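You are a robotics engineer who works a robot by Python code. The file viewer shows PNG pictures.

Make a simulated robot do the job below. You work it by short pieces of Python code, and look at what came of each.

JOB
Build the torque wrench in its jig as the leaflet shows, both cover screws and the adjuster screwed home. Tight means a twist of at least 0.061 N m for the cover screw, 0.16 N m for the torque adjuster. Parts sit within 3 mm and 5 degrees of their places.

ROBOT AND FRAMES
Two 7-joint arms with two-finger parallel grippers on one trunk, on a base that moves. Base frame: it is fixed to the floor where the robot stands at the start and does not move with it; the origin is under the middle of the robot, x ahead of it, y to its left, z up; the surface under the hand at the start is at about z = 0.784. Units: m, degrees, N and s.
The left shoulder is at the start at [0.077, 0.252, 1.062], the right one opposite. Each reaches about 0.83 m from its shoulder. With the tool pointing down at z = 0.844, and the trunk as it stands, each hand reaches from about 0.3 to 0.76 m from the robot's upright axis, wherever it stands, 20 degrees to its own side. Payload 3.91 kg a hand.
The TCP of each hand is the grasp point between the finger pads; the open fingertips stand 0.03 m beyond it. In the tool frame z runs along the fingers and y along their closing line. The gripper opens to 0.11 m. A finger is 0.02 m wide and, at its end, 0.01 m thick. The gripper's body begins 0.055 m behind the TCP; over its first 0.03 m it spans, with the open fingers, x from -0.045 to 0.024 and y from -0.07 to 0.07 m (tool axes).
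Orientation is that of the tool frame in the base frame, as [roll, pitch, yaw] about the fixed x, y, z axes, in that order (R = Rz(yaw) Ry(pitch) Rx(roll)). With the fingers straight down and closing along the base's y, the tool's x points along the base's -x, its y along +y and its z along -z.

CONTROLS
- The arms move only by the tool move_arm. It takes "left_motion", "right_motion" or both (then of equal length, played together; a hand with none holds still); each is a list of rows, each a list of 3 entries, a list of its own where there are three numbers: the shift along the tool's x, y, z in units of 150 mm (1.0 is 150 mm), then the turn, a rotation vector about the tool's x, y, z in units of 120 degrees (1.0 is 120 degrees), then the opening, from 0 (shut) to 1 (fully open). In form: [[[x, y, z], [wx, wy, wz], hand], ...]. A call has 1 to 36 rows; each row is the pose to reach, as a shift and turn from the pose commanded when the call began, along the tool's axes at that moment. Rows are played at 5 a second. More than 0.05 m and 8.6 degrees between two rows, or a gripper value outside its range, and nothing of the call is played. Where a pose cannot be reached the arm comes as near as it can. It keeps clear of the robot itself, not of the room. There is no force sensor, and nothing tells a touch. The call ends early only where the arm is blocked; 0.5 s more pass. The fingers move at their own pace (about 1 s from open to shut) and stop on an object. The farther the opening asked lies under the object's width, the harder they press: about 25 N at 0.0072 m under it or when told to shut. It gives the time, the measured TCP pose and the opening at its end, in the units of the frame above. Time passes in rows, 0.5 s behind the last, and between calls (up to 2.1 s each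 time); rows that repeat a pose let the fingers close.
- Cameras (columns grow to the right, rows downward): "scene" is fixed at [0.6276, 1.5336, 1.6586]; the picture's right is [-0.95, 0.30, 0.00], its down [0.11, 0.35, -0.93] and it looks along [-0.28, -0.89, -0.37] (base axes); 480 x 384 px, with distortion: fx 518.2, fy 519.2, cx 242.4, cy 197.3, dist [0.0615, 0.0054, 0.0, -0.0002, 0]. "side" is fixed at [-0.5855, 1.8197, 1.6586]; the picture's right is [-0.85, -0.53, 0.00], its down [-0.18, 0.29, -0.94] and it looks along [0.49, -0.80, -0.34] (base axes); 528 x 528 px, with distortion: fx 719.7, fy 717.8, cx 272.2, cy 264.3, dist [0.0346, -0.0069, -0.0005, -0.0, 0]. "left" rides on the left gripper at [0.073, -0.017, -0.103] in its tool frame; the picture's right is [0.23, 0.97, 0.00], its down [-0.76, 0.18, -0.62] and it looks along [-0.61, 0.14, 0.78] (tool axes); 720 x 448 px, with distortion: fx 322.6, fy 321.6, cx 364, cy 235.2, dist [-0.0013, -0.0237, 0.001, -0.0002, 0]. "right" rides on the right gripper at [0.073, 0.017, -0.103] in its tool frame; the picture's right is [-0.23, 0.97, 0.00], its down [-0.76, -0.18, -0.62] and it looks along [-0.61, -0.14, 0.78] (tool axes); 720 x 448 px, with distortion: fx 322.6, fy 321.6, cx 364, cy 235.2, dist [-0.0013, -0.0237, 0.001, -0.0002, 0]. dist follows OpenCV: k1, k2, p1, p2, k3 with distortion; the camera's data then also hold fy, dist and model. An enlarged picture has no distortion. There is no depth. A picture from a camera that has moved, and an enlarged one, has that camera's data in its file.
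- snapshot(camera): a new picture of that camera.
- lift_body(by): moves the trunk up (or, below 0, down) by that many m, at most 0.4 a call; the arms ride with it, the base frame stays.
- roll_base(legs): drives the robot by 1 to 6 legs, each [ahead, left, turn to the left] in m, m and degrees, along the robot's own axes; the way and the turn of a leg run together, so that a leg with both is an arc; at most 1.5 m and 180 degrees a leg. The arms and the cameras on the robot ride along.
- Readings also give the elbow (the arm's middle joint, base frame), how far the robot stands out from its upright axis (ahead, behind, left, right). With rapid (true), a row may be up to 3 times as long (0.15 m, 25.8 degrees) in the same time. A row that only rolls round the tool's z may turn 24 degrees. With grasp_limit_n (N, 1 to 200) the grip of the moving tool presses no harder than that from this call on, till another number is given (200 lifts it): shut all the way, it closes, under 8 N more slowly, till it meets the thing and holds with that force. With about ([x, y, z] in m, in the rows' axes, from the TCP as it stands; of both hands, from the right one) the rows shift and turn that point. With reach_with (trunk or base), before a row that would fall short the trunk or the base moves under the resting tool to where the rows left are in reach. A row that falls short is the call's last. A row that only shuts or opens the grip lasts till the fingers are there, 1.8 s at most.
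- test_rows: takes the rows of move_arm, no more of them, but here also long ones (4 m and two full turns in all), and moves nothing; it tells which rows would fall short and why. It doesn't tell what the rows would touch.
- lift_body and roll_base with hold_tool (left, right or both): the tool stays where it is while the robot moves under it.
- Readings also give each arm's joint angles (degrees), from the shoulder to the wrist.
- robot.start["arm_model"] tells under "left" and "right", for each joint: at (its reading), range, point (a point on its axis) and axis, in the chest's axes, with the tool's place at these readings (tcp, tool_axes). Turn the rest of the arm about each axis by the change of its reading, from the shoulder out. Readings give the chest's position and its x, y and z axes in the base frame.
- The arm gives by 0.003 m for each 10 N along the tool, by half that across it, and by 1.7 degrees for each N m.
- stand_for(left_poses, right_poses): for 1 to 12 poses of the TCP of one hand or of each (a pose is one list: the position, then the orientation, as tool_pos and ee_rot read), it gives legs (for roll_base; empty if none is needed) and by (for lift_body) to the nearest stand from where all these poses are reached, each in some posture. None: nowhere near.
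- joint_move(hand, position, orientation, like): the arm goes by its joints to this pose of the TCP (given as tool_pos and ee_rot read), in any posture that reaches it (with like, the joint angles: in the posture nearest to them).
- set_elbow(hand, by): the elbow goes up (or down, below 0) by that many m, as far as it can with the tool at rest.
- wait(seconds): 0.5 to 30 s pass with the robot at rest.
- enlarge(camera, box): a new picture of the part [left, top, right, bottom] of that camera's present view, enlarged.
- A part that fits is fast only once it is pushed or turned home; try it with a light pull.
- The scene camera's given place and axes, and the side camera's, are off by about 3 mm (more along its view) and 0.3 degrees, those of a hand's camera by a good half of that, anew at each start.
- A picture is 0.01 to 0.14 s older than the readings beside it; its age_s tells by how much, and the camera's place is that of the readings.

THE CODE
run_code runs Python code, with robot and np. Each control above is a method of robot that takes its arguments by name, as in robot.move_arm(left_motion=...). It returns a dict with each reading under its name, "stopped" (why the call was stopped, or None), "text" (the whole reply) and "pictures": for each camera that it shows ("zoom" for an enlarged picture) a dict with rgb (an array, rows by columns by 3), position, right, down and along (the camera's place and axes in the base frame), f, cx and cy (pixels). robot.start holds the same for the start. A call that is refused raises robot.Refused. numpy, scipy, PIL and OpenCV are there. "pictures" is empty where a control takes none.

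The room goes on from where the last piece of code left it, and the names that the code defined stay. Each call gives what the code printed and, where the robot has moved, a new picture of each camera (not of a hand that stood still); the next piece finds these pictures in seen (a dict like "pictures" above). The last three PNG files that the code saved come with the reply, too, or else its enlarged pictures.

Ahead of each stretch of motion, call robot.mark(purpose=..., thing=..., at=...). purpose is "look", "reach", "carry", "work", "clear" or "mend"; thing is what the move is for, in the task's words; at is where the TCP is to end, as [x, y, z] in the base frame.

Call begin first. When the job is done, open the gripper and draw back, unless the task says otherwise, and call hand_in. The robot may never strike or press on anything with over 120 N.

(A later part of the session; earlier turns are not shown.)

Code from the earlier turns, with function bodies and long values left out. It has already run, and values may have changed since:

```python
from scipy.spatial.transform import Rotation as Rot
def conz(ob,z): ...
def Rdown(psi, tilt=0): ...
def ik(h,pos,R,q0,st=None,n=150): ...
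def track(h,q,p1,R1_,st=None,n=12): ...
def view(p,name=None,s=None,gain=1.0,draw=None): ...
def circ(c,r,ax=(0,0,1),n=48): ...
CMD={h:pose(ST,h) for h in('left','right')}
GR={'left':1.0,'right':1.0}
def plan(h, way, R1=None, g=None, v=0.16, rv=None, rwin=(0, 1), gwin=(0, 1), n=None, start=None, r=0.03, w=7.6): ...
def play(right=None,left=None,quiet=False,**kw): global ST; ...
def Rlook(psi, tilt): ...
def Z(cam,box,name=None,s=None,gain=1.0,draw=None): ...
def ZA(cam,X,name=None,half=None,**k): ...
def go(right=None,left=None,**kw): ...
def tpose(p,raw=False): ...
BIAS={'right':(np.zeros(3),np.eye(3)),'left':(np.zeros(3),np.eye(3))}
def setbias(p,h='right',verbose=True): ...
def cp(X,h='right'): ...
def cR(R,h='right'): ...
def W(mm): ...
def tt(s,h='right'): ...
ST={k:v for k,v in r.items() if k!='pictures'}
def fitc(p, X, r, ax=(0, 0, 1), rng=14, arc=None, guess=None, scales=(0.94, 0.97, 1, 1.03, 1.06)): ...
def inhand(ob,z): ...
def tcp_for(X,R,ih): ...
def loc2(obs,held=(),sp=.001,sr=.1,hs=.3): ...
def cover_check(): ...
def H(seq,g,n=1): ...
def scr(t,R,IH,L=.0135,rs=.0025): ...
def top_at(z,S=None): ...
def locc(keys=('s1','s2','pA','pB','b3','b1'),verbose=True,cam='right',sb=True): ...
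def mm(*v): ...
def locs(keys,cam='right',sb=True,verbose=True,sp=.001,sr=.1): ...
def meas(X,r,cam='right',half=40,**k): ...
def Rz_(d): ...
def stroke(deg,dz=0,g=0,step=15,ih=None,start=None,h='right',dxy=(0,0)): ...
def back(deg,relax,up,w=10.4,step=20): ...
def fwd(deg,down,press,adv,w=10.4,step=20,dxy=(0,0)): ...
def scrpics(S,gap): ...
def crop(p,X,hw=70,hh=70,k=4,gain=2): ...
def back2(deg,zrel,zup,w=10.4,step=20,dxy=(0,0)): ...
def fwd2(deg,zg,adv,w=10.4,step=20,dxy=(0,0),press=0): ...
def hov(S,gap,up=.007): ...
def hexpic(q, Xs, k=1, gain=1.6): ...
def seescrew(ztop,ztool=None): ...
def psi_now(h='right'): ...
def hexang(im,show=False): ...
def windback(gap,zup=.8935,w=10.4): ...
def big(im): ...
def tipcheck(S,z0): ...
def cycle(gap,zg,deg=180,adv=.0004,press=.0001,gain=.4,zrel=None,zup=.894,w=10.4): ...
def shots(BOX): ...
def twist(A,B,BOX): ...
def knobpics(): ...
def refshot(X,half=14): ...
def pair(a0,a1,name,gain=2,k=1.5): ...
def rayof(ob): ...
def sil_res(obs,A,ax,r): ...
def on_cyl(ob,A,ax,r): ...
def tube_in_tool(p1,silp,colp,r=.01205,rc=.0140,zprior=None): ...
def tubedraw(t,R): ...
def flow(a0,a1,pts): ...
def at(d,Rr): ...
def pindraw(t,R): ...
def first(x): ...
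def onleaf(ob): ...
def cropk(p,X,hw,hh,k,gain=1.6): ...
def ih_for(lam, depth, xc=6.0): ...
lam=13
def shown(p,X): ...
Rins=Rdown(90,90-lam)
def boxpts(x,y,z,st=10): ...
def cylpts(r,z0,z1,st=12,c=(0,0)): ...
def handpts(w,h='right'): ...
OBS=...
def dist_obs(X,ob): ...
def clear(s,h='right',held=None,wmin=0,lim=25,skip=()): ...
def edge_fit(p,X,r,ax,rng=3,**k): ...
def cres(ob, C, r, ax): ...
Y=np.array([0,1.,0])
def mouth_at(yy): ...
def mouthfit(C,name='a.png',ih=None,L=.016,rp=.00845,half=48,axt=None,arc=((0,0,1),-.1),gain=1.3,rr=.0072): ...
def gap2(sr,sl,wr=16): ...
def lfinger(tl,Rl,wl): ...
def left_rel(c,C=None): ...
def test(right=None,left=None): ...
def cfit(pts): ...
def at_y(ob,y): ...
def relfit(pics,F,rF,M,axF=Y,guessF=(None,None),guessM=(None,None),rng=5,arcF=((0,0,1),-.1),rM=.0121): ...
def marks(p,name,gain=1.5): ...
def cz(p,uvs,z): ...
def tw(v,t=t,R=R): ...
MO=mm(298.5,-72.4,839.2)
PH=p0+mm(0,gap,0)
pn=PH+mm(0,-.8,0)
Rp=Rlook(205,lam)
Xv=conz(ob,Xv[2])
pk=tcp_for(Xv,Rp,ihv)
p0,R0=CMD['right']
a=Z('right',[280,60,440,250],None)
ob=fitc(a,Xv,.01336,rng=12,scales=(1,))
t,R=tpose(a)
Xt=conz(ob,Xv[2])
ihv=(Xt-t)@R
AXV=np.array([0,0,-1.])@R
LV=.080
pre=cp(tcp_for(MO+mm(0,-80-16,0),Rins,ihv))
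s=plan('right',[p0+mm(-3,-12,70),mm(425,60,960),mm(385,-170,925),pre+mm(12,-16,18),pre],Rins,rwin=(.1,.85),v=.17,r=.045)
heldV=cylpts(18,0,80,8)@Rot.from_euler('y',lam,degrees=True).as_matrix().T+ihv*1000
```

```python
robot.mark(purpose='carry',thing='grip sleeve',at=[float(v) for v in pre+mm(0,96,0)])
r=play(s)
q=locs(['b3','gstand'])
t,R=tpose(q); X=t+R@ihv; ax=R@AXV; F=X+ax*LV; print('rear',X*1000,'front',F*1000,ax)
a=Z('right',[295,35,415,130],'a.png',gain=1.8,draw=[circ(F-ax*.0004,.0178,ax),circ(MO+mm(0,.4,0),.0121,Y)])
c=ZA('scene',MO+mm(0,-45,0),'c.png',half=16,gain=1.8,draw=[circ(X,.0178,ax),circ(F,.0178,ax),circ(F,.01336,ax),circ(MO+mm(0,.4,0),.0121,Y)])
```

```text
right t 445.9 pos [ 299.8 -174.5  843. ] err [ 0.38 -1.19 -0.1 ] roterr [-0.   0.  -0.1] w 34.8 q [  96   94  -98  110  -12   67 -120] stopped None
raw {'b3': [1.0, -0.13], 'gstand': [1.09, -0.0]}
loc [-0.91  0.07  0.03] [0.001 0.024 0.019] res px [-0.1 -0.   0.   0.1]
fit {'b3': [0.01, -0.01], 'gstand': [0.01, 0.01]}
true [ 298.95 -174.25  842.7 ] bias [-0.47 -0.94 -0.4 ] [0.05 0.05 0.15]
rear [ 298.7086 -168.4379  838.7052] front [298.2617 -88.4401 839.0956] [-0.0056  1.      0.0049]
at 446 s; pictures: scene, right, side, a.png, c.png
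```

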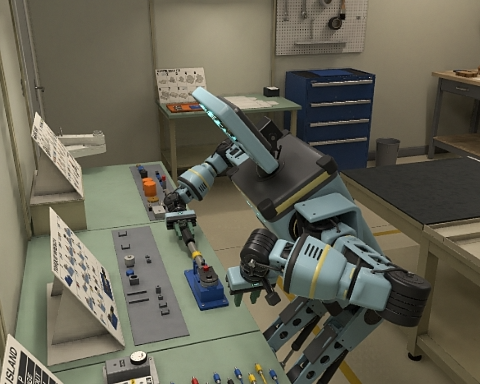

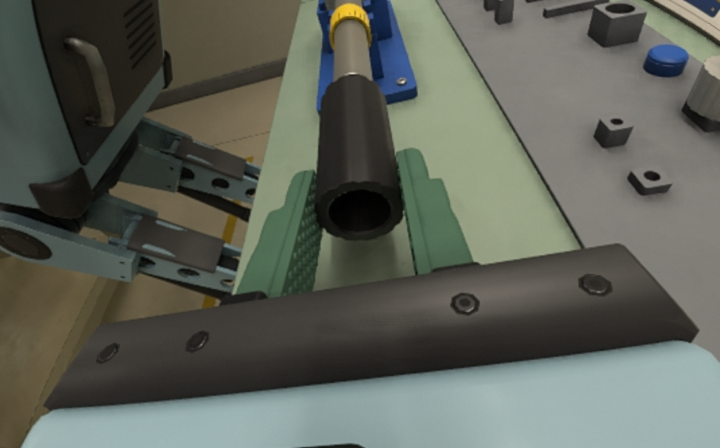

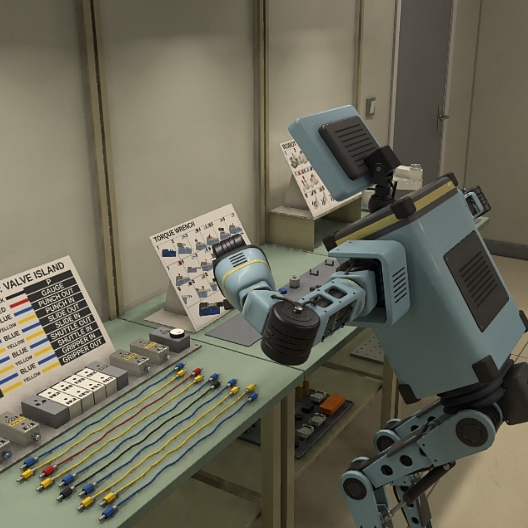

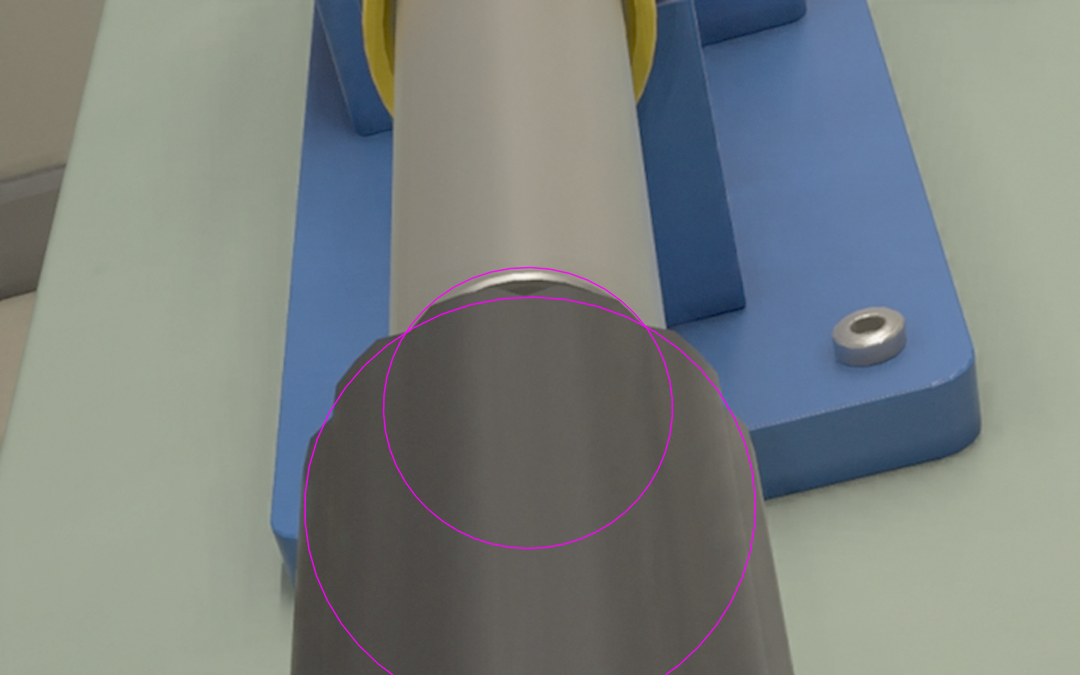

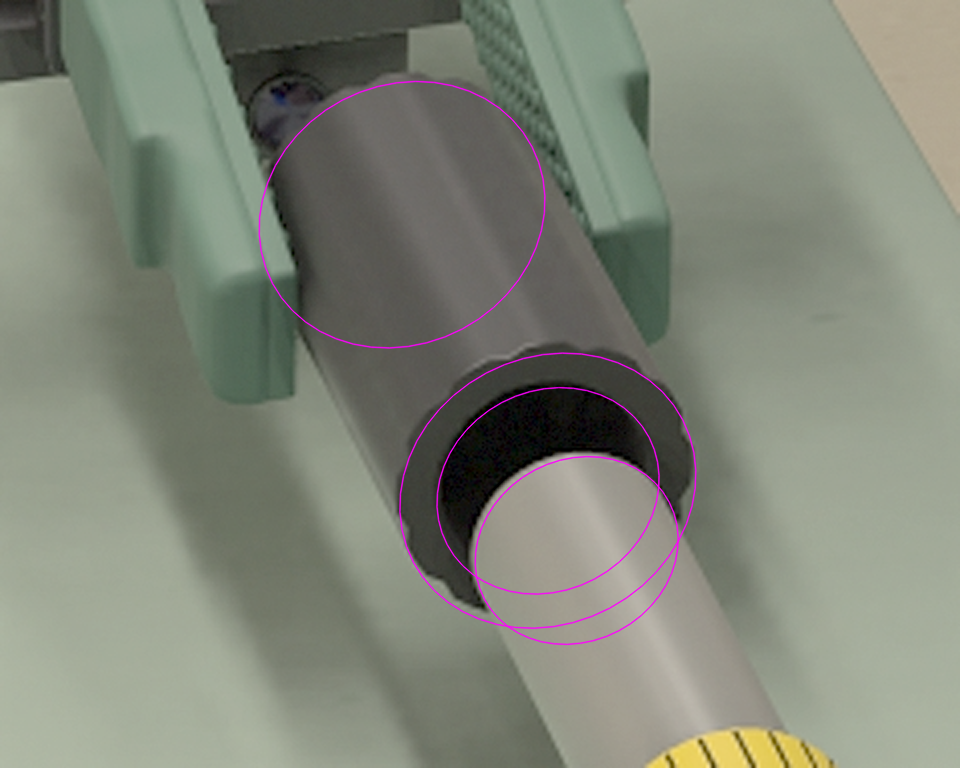

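```python
p0,R0=CMD['right']
dR=Rot.from_euler('z',-.4,degrees=True).as_matrix(); R1=dR@R0
fl=R0@(ihv+AXV*LV); p1=p0+fl-dR@fl+mm(.5,0,-.6)
print((p1-p0)*1000)
r=go([(p1+mm(0,dy,0),R1,0) for dy in (3,8,12.5,16,20,24.5,27.5)])
q=locs(['b3','gstand'])
t,R=tpose(q); X=t+R@ihv; ax=R@AXV; F=X+ax*LV; print('rear',X*1000,'front',F*1000,ax)
a=Z('right',[295,35,415,130],'a.png',gain=1.8,draw=[circ(F-ax*.0004,.0178,ax)])
c=ZA('scene',MO+mm(0,-20,0),'c.png',half=16,gain=1.8)
```

```text
[-0.0991 -0.0011 -0.6   ]
right t 447.6 pos [ 299.5 -146.9  842.9] err [ 0.18 -1.09  0.4 ] roterr [-0.3   0.05 -0.11] w 34.8 q [  95   94  -98  115  -13   61 -119] stopped None
raw {'b3': [-0.03, 0.91], 'gstand': [0.72, 1.38]}
loc [ 0.04 -0.2  -0.34] [-0.011  0.038 -0.023] res px [-0.  -0.1  0.   0.1]
fit {'b3': [0.0, -0.01], 'gstand': [0.01, 0.03]}
true [ 299.19 -146.8   842.83] bias [-0.13 -0.98  0.33] [-0.1   0.03  0.  ]
rear [ 299.0088 -140.9897  838.8218] front [299.326  -60.9905 839.0084] [0.004  1.     0.0023]
at 448 s; pictures: scene, right, side, a.png, c.png
```

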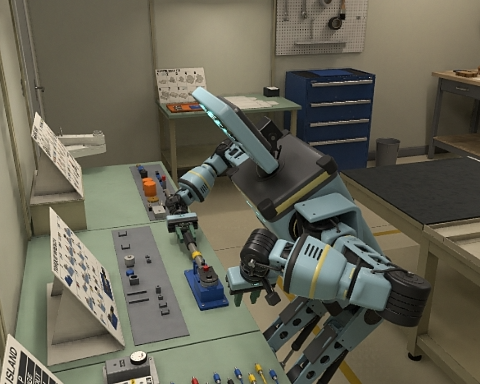

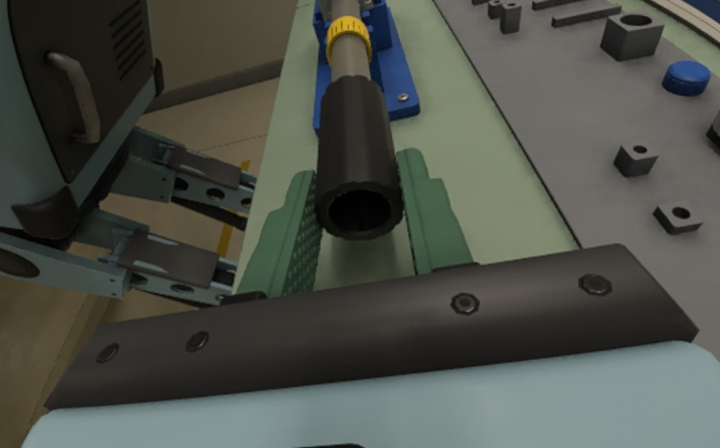

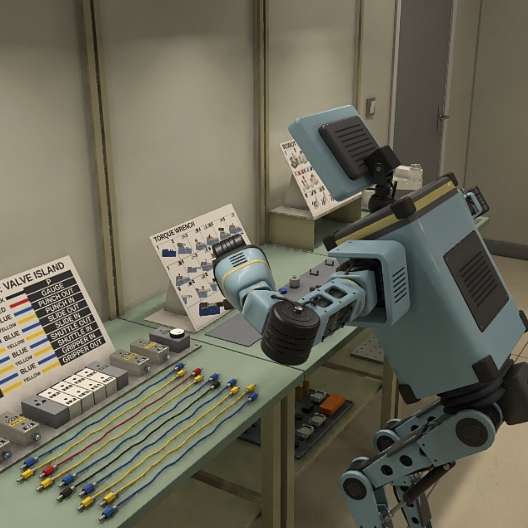

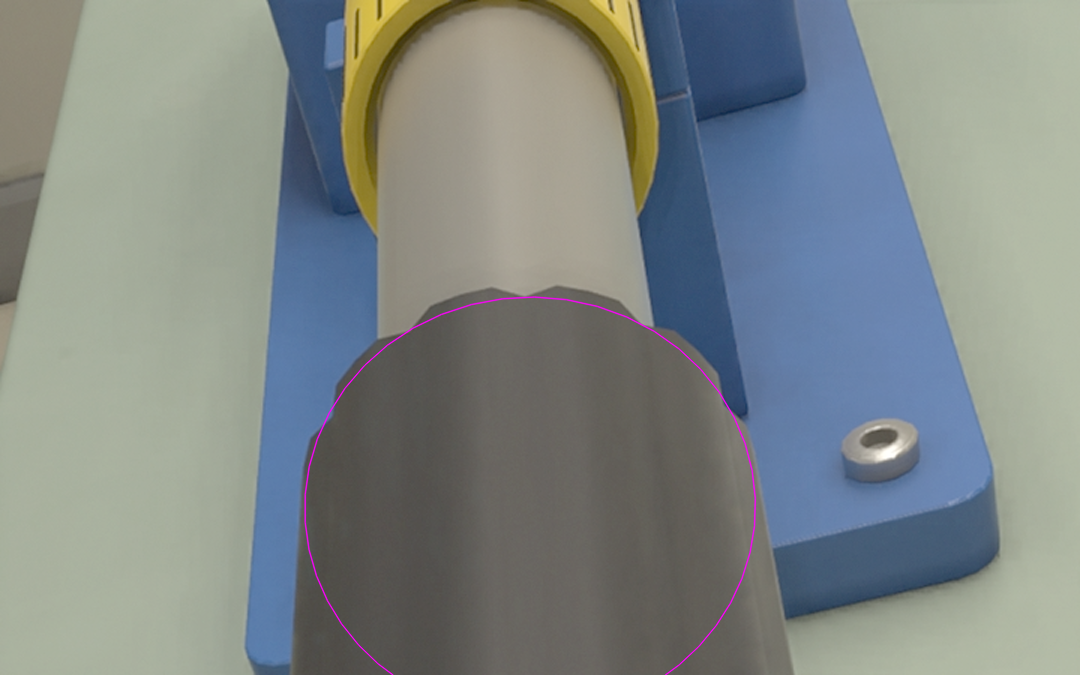

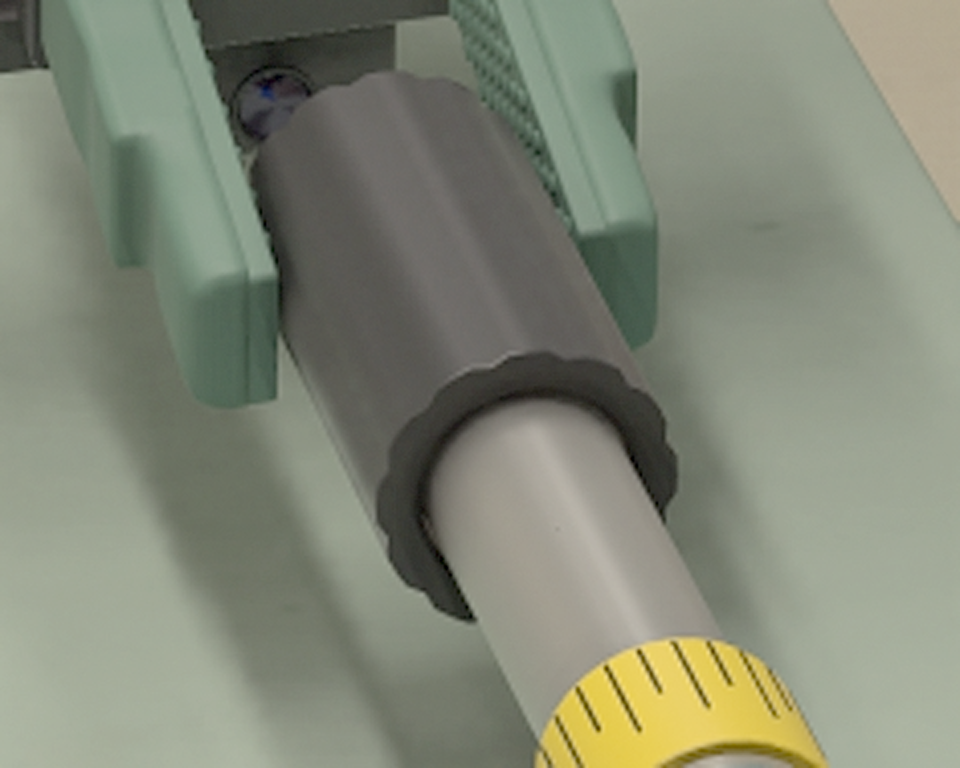

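```python
p0,R0=CMD['right']
s=plan('right',[p0+mm(0,66,.15)],v=.05)
print(len(s)); r=go(s)
q=locs(['b3','gstand'])
t,R=tpose(q); X=t+R@ihv; ax=R@AXV; F=X+ax*LV; print('rear',X*1000,'front',F*1000,ax)
boxV=[295,35,415,130]
a=Z('right',boxV,'a.png',gain=1.8,draw=[circ(F-ax*.0004,.0178,ax)])
b=Z('right',[300,165,420,255],'b.png',gain=2.4)
c=ZA('scene',mm(299,0,845),'c.png',half=16,gain=1.8)
```

```text
9
right t 449.7 pos [299.3 -81.1 841.8] err [-0.02 -1.29 -0.85] roterr [-0.1   0.09  0.09] w 34.8 q [  93   89  -96  123  -14   49 -117] stopped None
raw {'b3': [-0.52, 0.13], 'gstand': [-0.75, 0.2]}
loc [ 0.46 -0.32  0.16] [ 0.001  0.002 -0.028] res px [-0. -0.  0.  0.]
fit {'b3': [-0.0, -0.0], 'gstand': [0.0, 0.01]}
true [298.21 -81.55 842.31] bias [-1.11 -1.73 -0.34] [-0.04  0.05  0.  ]
rear [298.0299 -75.7339 838.3058] front [298.3504   4.265  838.5749] [0.004  1.     0.0034]
at 450 s; pictures: scene, right, side, a.png, b.png, c.png
```

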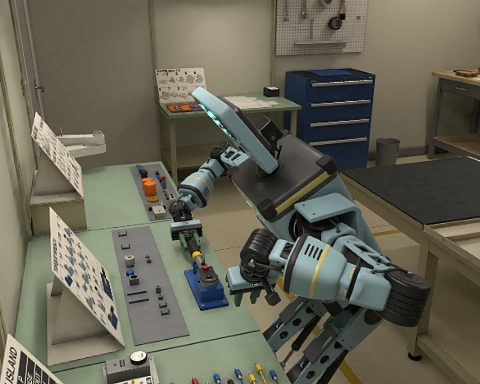

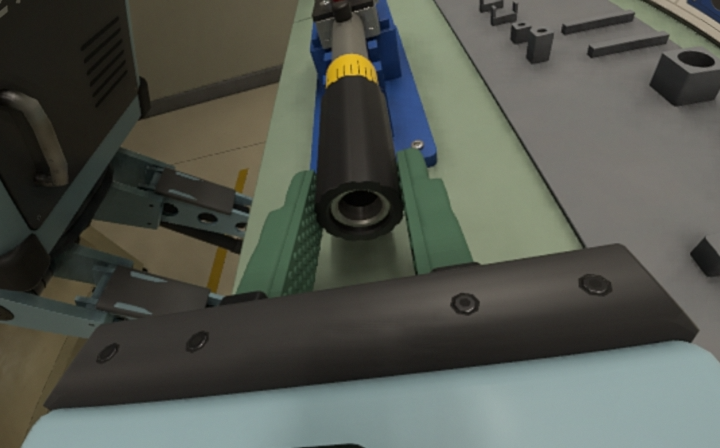

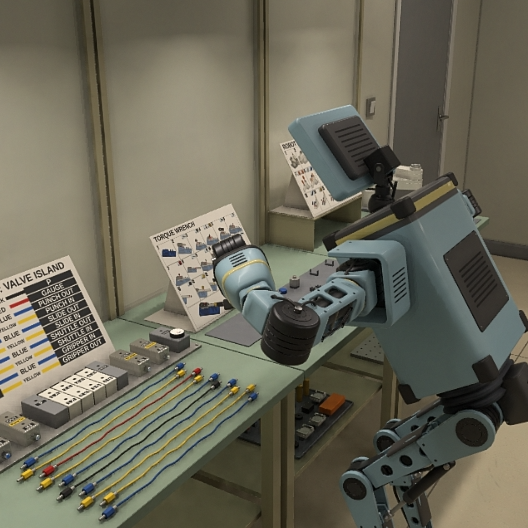

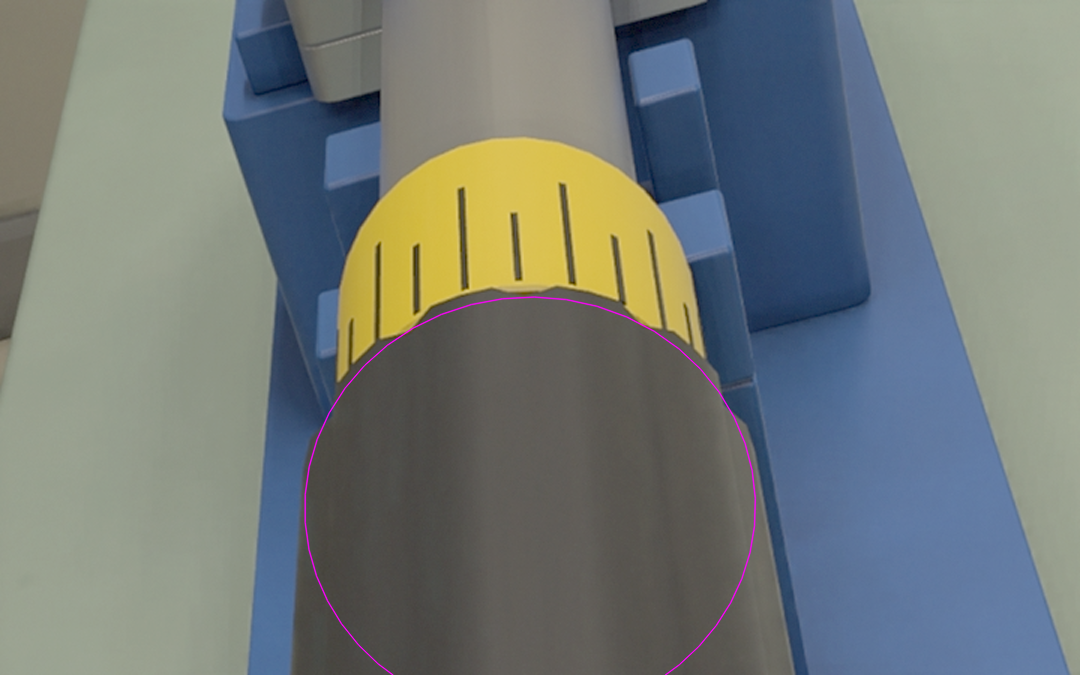

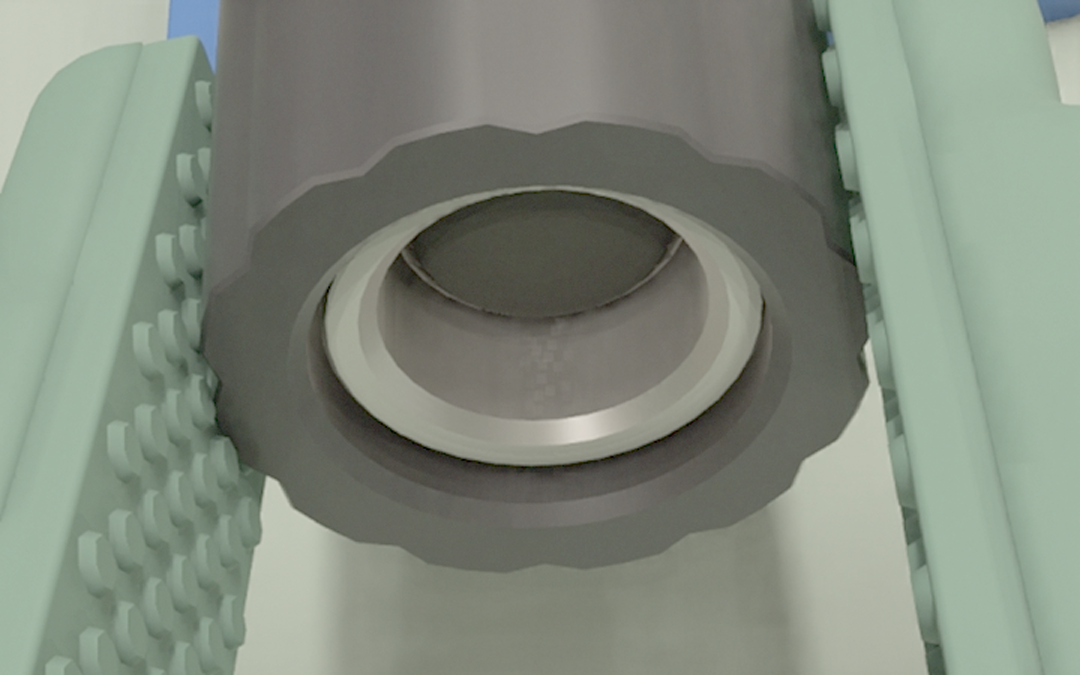

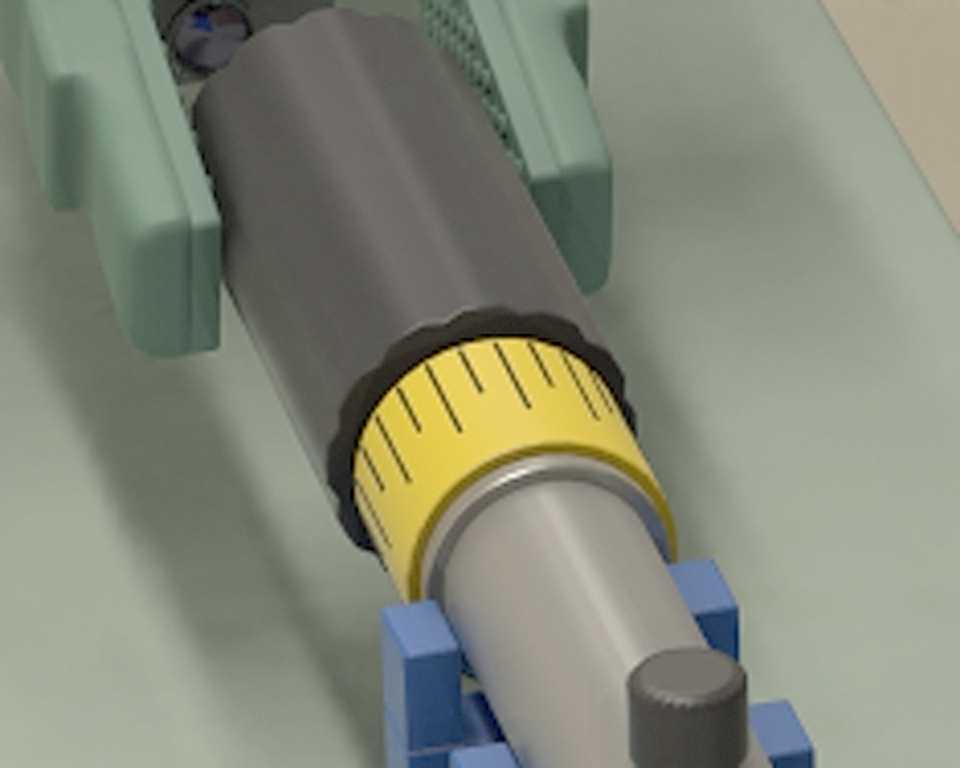

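```python
b0=b; boxB=[300,165,420,255]
p0,R0=CMD['right']; PV=p0+mm(.3,3.5,.2)
robot.mark(purpose='work',thing='grip sleeve',at=[float(v) for v in PV])
r=go([(p0+mm(.2,2,.1),R0,0),(PV+mm(0,1,-.1),R0,0),(PV+mm(0,4,-.4),R0,0),(PV+mm(0,6.3,-.7),R0,0),(PV+mm(0,7.5,-.8),R0,0)])
q=locs(['b3','gstand'])
b1=Z('right',boxB,'b.png',gain=2.4); a1=Z('right',boxV,'a.png',gain=1.8); c1=refshot(mm(299,20,850),18); view(c1,'c.png',gain=1.8)
```

```text
right t 450.8 pos [299.2 -76.3 841.5] err [-0.42 -7.49 -0.55] roterr [-0.1   0.05  0.29] w 34.8 q [  93   88  -96  124  -14   48 -116] stopped None
raw {'b3': [0.68, 1.24], 'gstand': [1.22, 1.27]}
loc [-0.63 -0.7  -0.39] [-0.011 -0.008  0.005] res px [-0.1  0.1  0.  -0. ]
fit {'b3': [0.01, 0.01], 'gstand': [-0.0, -0.0]}
true [298.65 -77.26 842.38] bias [-0.97 -8.45  0.33] [0.09 0.08 0.25]
at 451 s; pictures: scene, right, side, b.png, a.png, c.png
```

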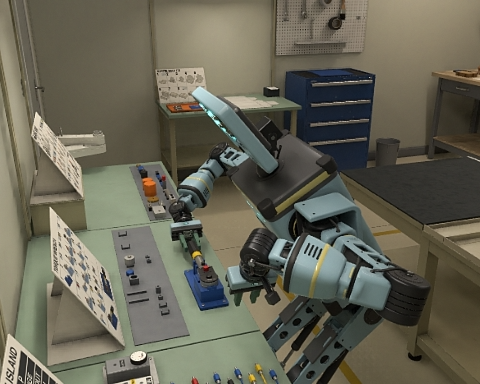

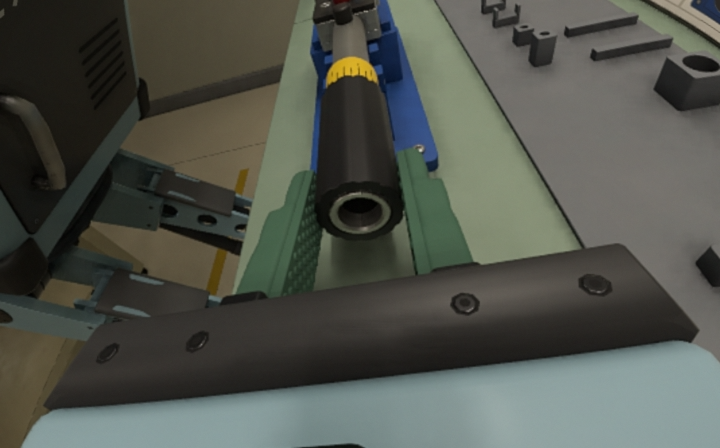

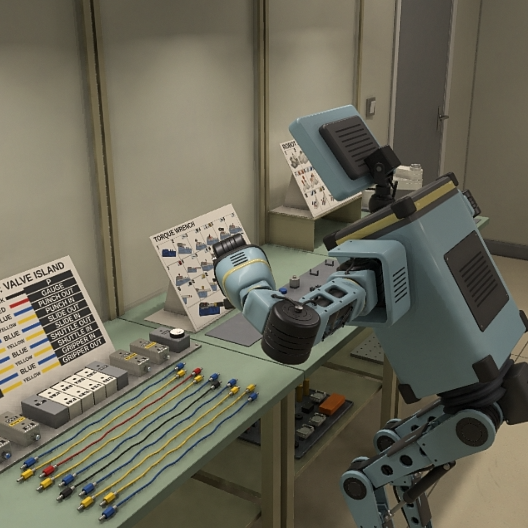

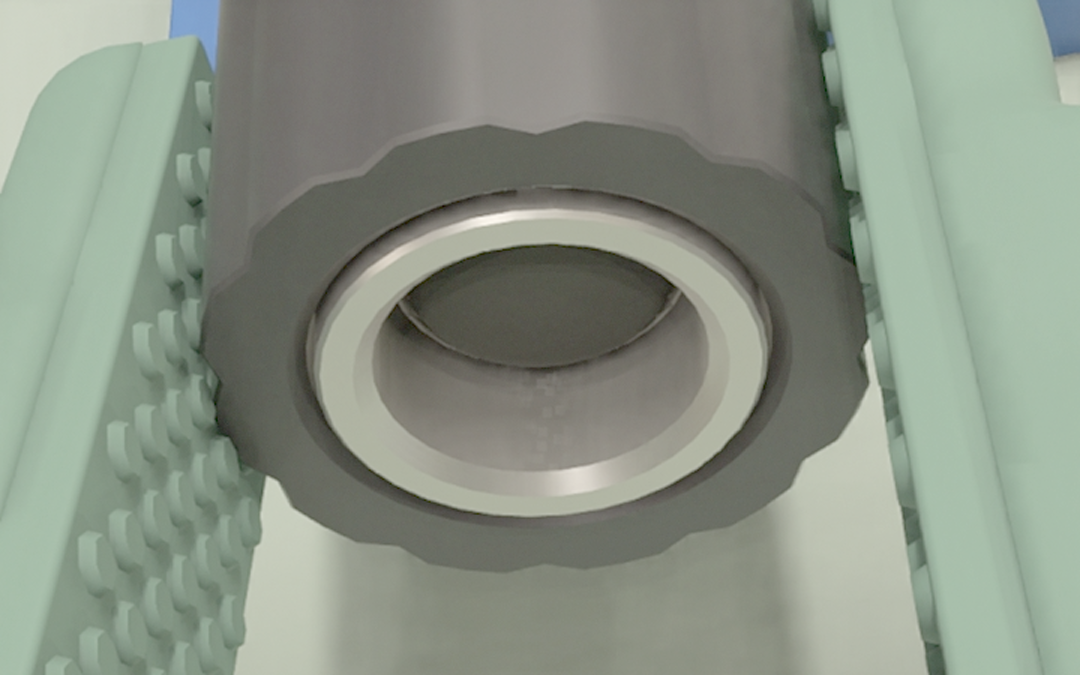

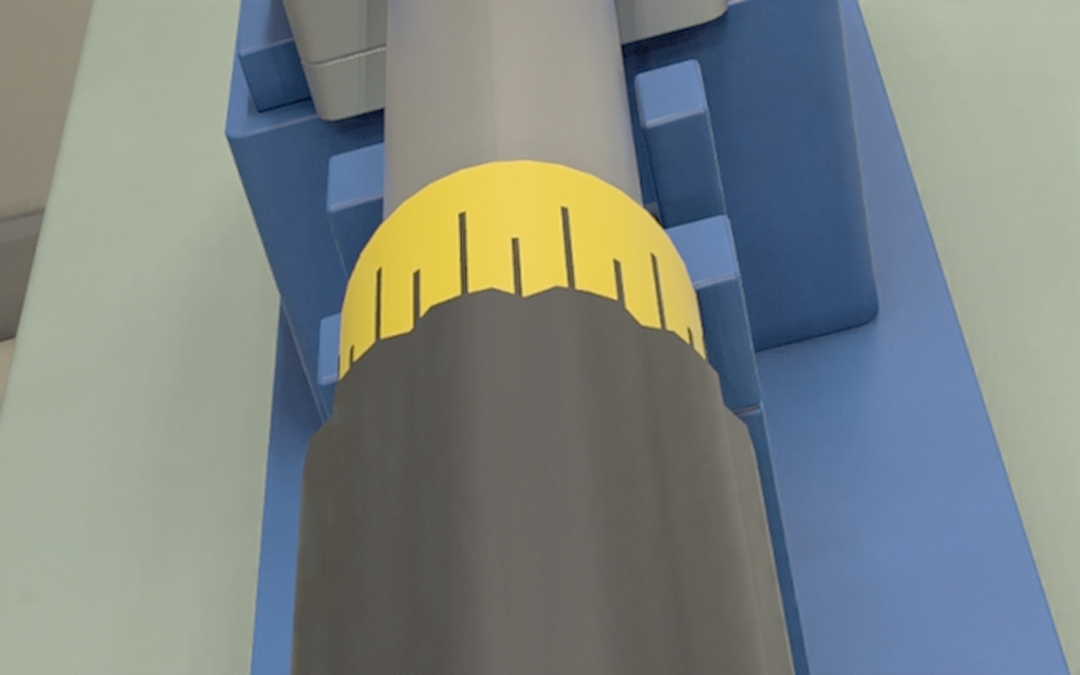

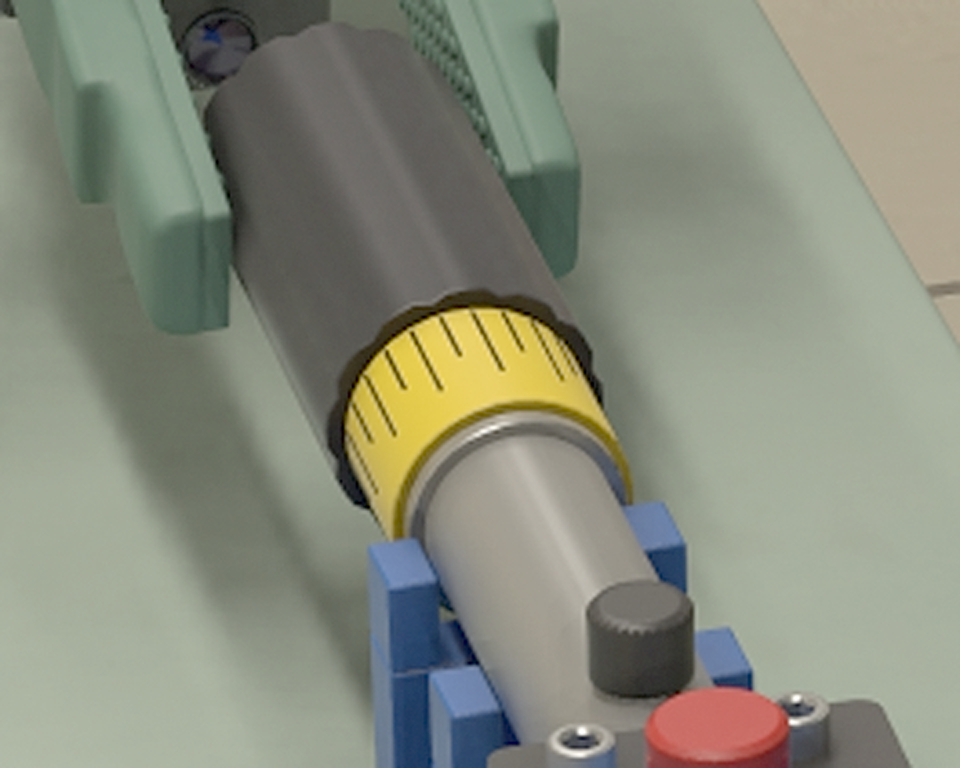

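```python
r=go([(PV+mm(0,4,-.4),R0,0),(PV+mm(0,.5,0),R0,0),(PV+mm(0,-1.7,.2),R0,0),(PV+mm(0,-2.7,.3),R0,0)])
q=locs(['b3','gstand'])
b2=Z('right',boxB,None); c2=refshot(mm(299,20,850),18)
pair(b1,b2,'b.png',gain=2,k=1.2); pair(c1,c2,'c.png',gain=1.6,k=1.6)
flow(c1,c2,{'pin':mm(299,101,861),'ring':mm(299,20,855),'sleeve':mm(299,-70,857),'fork':mm(313.5,44,842)})
```

```text
right t 451.9 pos [300.7 -77.8 843.4] err [1.08 1.21 0.25] roterr [-0.2   0.05  0.09] w 34.8 q [  93   89  -96  124  -14   48 -116] stopped None
raw {'b3': [-0.8, 2.15], 'gstand': [0.63, 2.38]}
loc [ 0.88 -0.82 -0.97] [-0.021 -0.005 -0.015] res px [ 0.1  0.1 -0.  -0. ]
fit {'b3': [-0.0, 0.01], 'gstand': [-0.0, -0.0]}
true [298.39 -78.68 842.88] bias [-1.23  0.33 -0.27] [-0.13  0.05  0.11]
{'pin': [-0.5, -0.5], 'ring': [-1.7000000476837158, -3.0], 'sleeve': [-1.2000000476837158, -3.299999952316284], 'fork': [-1.2000000476837158, -1.100000023841858]}
at 452 s; pictures: scene, side, b.png, c.png
```

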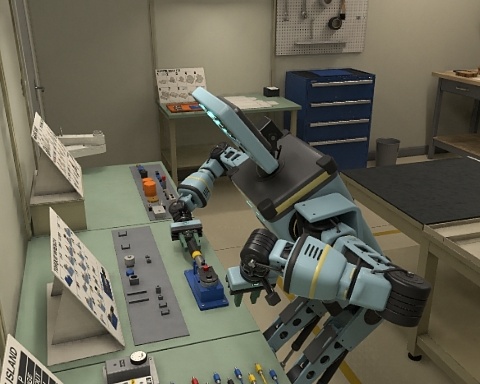

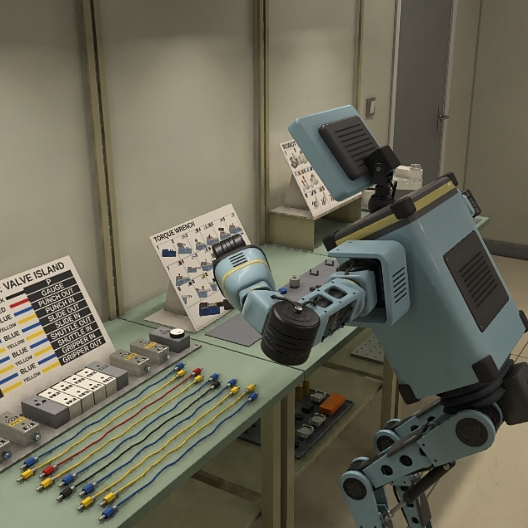

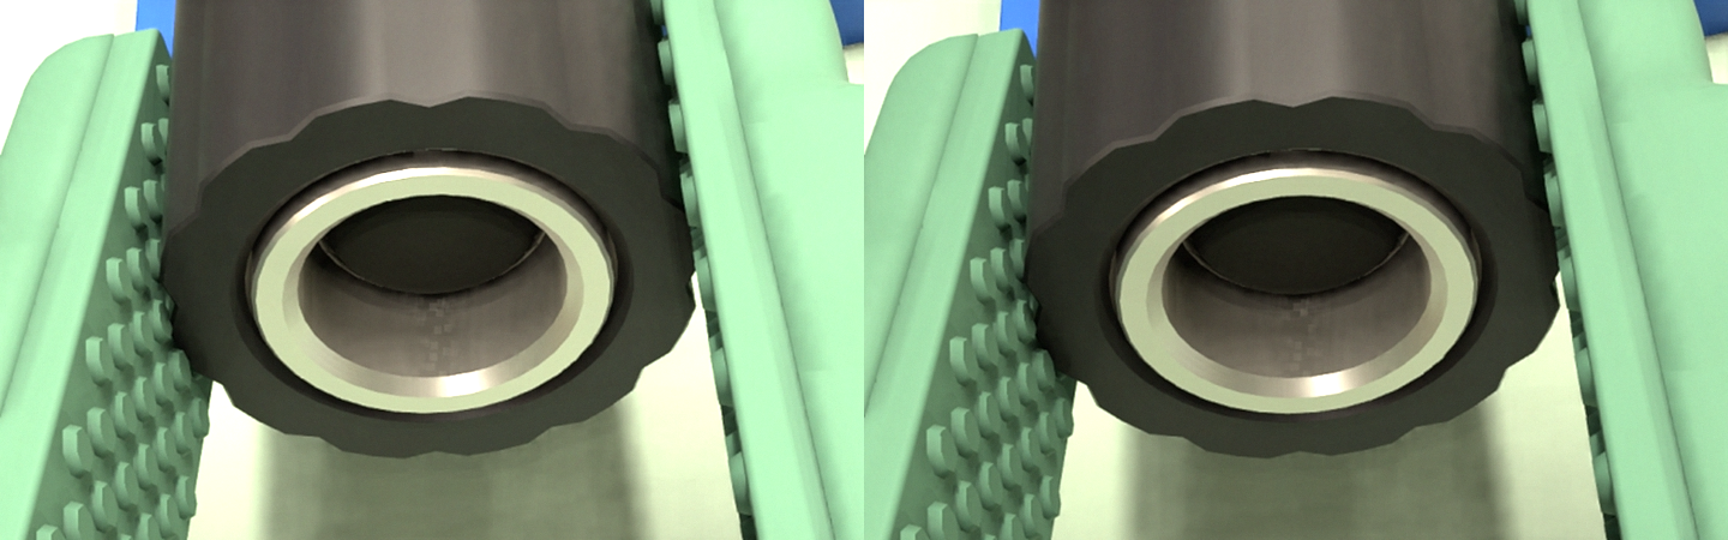

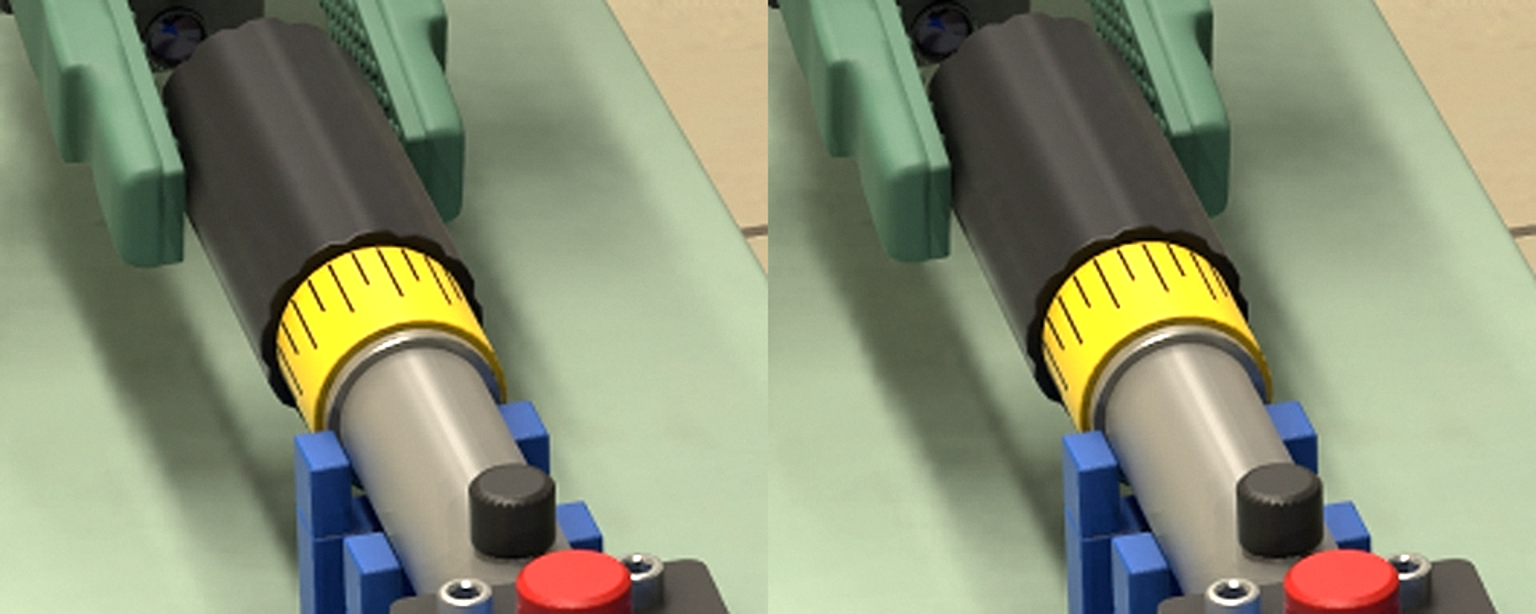

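```python
r=go([(PV+mm(0,-3.8,.4),R0,0),(PV+mm(0,-4.8,.5),R0,0)])
q=locs(['b3','gstand'])
b3_=Z('right',boxB,None); c3=refshot(mm(299,20,850),18)
pair(b2,b3_,'b.png',gain=2,k=1.2); pair(c1,c3,'c.png',gain=1.6,k=1.6)
flow(c1,c3,{'pin':mm(299,101,861),'ring':mm(299,20,855),'sleeve':mm(299,-70,857),'fork':mm(313.5,44,842)})
```

```text
right t 452.7 pos [299.6 -80.1 842.1] err [-0.02  1.01 -1.25] roterr [-0.3   0.05  0.19] w 34.8 q [  93   89  -96  123  -14   49 -116] stopped None
raw {'b3': [-0.25, 0.28], 'gstand': [-0.76, -0.32]}
loc [ 0.24 -0.37  0.03] [-0.003 -0.085  0.038] res px [ 0.1  0.2 -0.  -0.2]
fit {'b3': [-0.0, 0.03], 'gstand': [-0.02, -0.04]}
true [299.26 -81.09 842.88] bias [-0.37  0.03 -0.47] [-0.26 -0.02  0.21]
{'pin': [-5.5, -5.0], 'ring': [-6.800000190734863, -7.199999809265137], 'sleeve': [-7.199999809265137, -7.400000095367432], 'fork': [-6.0, -1.7999999523162842]}
at 453 s; pictures: scene, side, b.png, c.png
```

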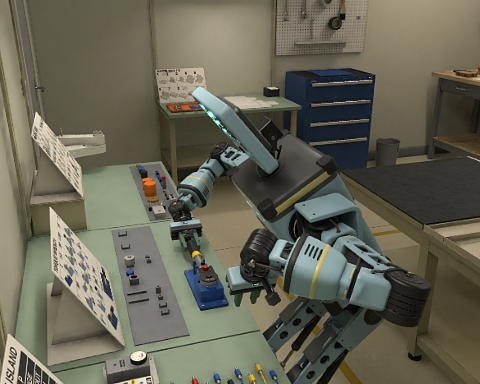

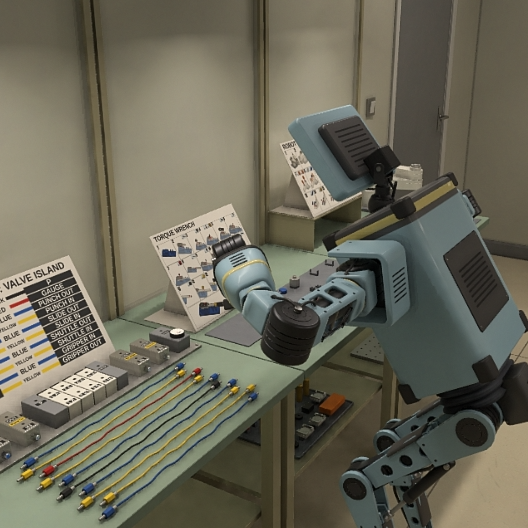

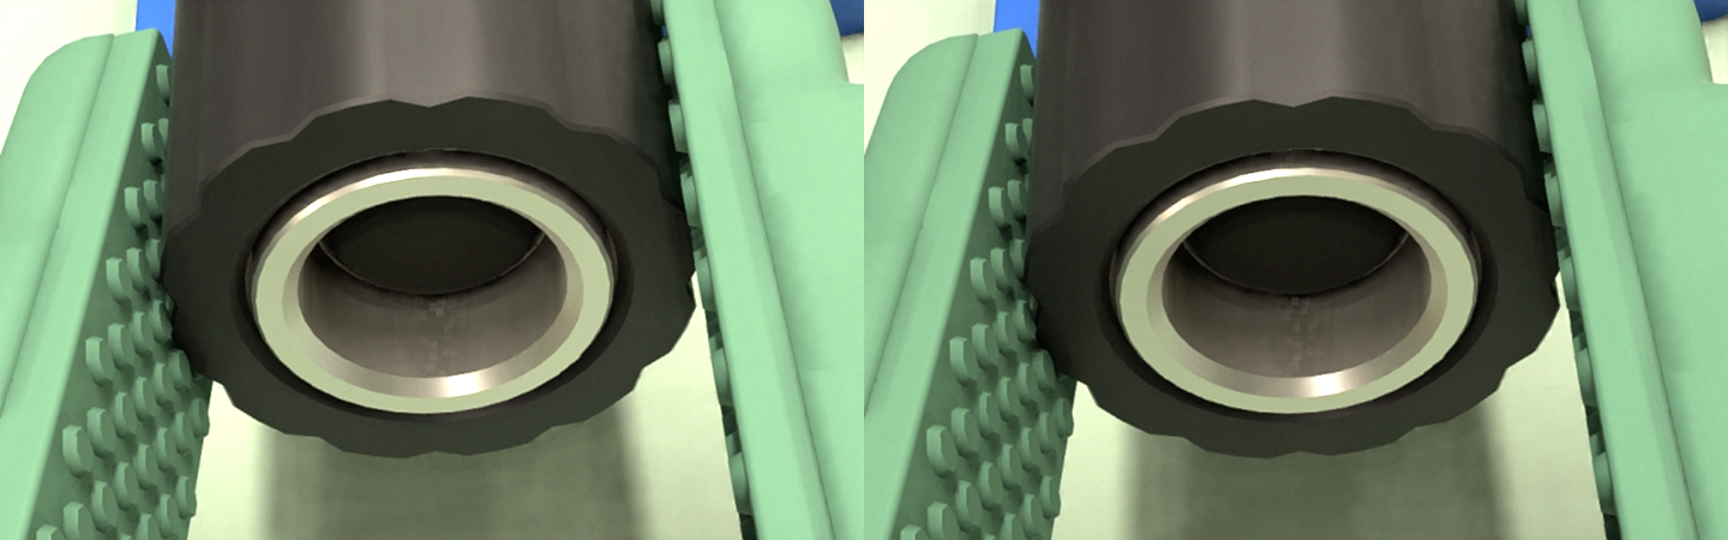

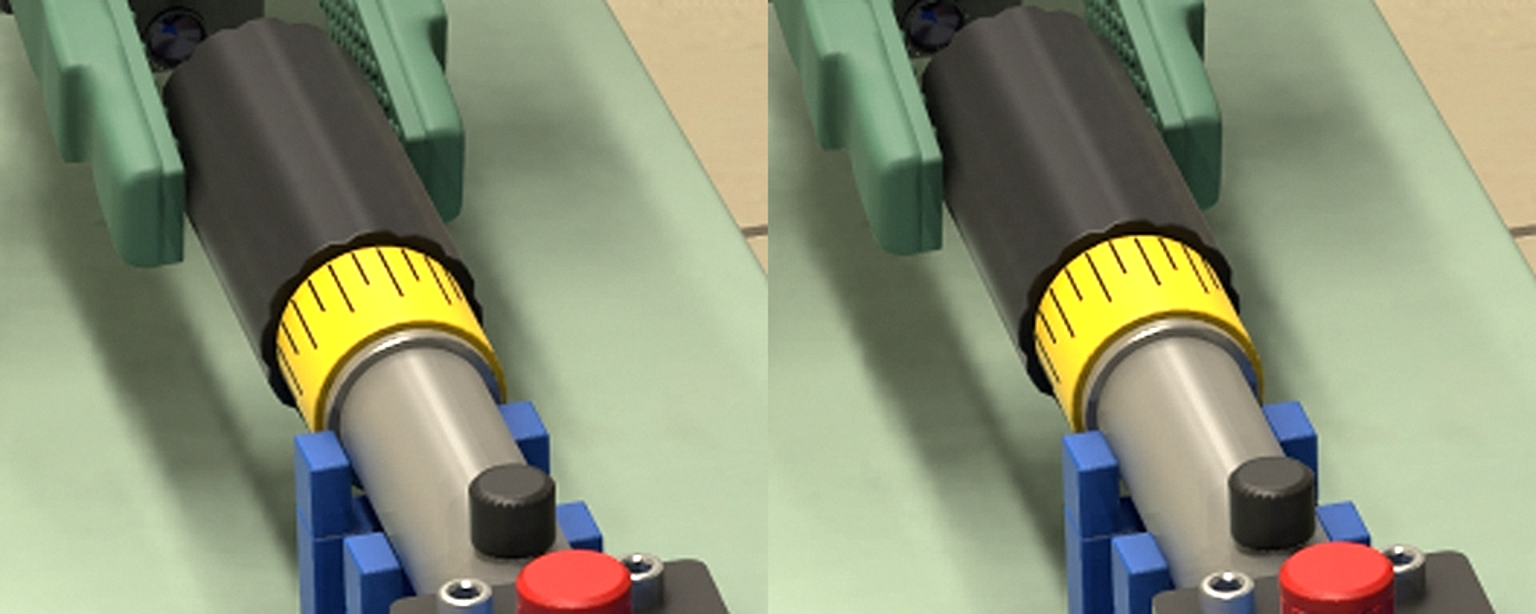

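```python
r=go([(PV+mm(0,-2.5,.3),R0,0),(PV+mm(0,.5,0),R0,0),(PV+mm(0,3,-.25),R0,0),(PV+mm(0,.6,0),R0,0),(PV+mm(0,.6,0),R0,W(44))])
c4=refshot(mm(299,20,850),18)
flow(c1,c4,{'pin':mm(299,101,861),'ring':mm(299,20,855),'sleeve':mm(299,-70,857)})
q=locs(['b3','gstand'])
am,Cm=mouthfit(MO,half=60,gain=2)
def swing(phi,L_,C,ih):
    R=Rot.from_euler('y',phi,degrees=True).as_matrix()@Rdown(90,90-L_)
    return tcp_for(C,R,ih),R
for L_ in (35,45):
    ih=ih_for(L_,17,4.0)   # body's rear face centre
    C=MO+mm(0,-24.2-4,0)
    q0=np.array(ST['right_joint angles']); q0,e=track('right',q0,*swing(0,L_,C,ih))
    for sg in (1,-1):
        qq=q0.copy(); out=[]
        for ph in range(0,75,5):
            qq,e=ik('right',*swing(sg*ph,L_,C,ih),qq,None,60)
            if ph%15==0 or ph==70: out.append((sg*ph,np.round(qq).astype(int).tolist(),round(e*1000,1)))
        print(L_,out)
    for sg in (1,-1):
        s=plan('right',[swing(0,L_,C,ih)[0]],swing(0,L_,C,ih)[1],n=6)+[(*swing(sg*ph,L_,C,ih),W(44)) for ph in range(5,75,5)]
        print(L_,sg,tt(s)); clear(s[:6+12],lim=20,skip=('tube',))
```

```text
right t 454.1 pos [300.  -76.1 842.3] err [ 0.38 -0.39 -0.55] roterr [-0.2  0.   0.3] w 43.8 q [  93   89  -96  124  -14   48 -116] stopped None
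{'pin': [-3.5, 0.10000000149011612], 'ring': [-3.299999952316284, 0.0], 'sleeve': [0.6000000238418579, -0.5]}
raw {'b3': [-0.86, 1.57], 'gstand': [0.55, 1.59]}
loc [ 0.99 -0.21 -1.03] [-0.018 -0.023  0.019] res px [ 0.1  0.1 -0.1 -0.1]
fit {'b3': [-0.01, 0.02], 'gstand': [-0.01, -0.02]}
true [298.13 -76.5  842.36] bias [-1.49 -0.78 -0.49] [-0.08 -0.12  0.16]
mouth [298.93 -72.4  838.55] 4.33
35 [(0, [98, 95, -88, 130, -43, 50, -85], np.float64(0.0)), (15, [98, 90, -86, 124, -41, 60, -73], np.float64(0.0)), (30, [98, 85, -86, 118, -38, 69, -62], np.float64(0.0)), (45, [98, 80, -87, 112, -33, 76, -53], np.float64(0.0)), (60, [97, 76, -89, 106, -28, 83, -45], np.float64(0.0)), (70, [96, 73, -91, 102, -24, 87, -39], np.float64(0.0))]
35 [(0, [98, 95, -88, 130, -43, 50, -85], np.float64(0.0)), (-15, [98, 100, -91, 134, -43, 40, -101], np.float64(0.0)), (-30, [100, 104, -98, 137, -38, 31, -122], np.float64(0.0)), (-45, [109, 107, -112, 139, -28, 25, -149], np.float64(0.0)), (-60, [128, 112, -133, 138, -23, 25, -172], np.float64(0.0)), (-70, [146, 123, -147, 137, -35, 31, -172], np.float64(0.0))]
35 1 OK
{('body', 'table'): (-1.0, 17)}
35 -1 OK
{('body', 'table'): (-1.0, 17)}
45 [(0, [100, 95, -84, 134, -58, 53, -68], np.float64(0.0)), (15, [100, 88, -83, 127, -52, 64, -60], np.float64(0.0)), (30, [100, 82, -83, 119, -46, 74, -53], np.float64(0.0)), (45, [100, 76, -85, 112, -40, 82, -46], np.float64(0.0)), (60, [99, 71, -87, 104, -34, 90, -40], np.float64(0.0)), (70, [98, 68, -89, 100, -29, 94, -36], np.float64(0.0))]
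45 [(0, [100, 95, -84, 134, -58, 53, -68], np.float64(0.0)), (-15, [99, 101, -87, 140, -63, 40, -79], np.float64(0.0)), (-30, [99, 106, -94, 144, -64, 26, -94], np.float64(1.3)), (-45, [103, 109, -106, 144, -46, 15, -131], np.float64(8.6)), (-60, [122, 114, -130, 144, -26, 13, -171], np.float64(5.6)), (-70, [138, 124, -145, 144, -38, 17, -172], np.float64(0.0))]
45 1 OK
{('body', 'table'): (7.5, 17)}
45 -1 : row 13, 14, 15, 16, 17, 18, 19, 20 (row 13: joint 4 at its end (1 is at the shoulder); short by 0.003 m and 5.0 degrees; another posture of t
{('body', 'table'): (7.5, 17)}
at 454 s; pictures: scene, right, side, a.png
```

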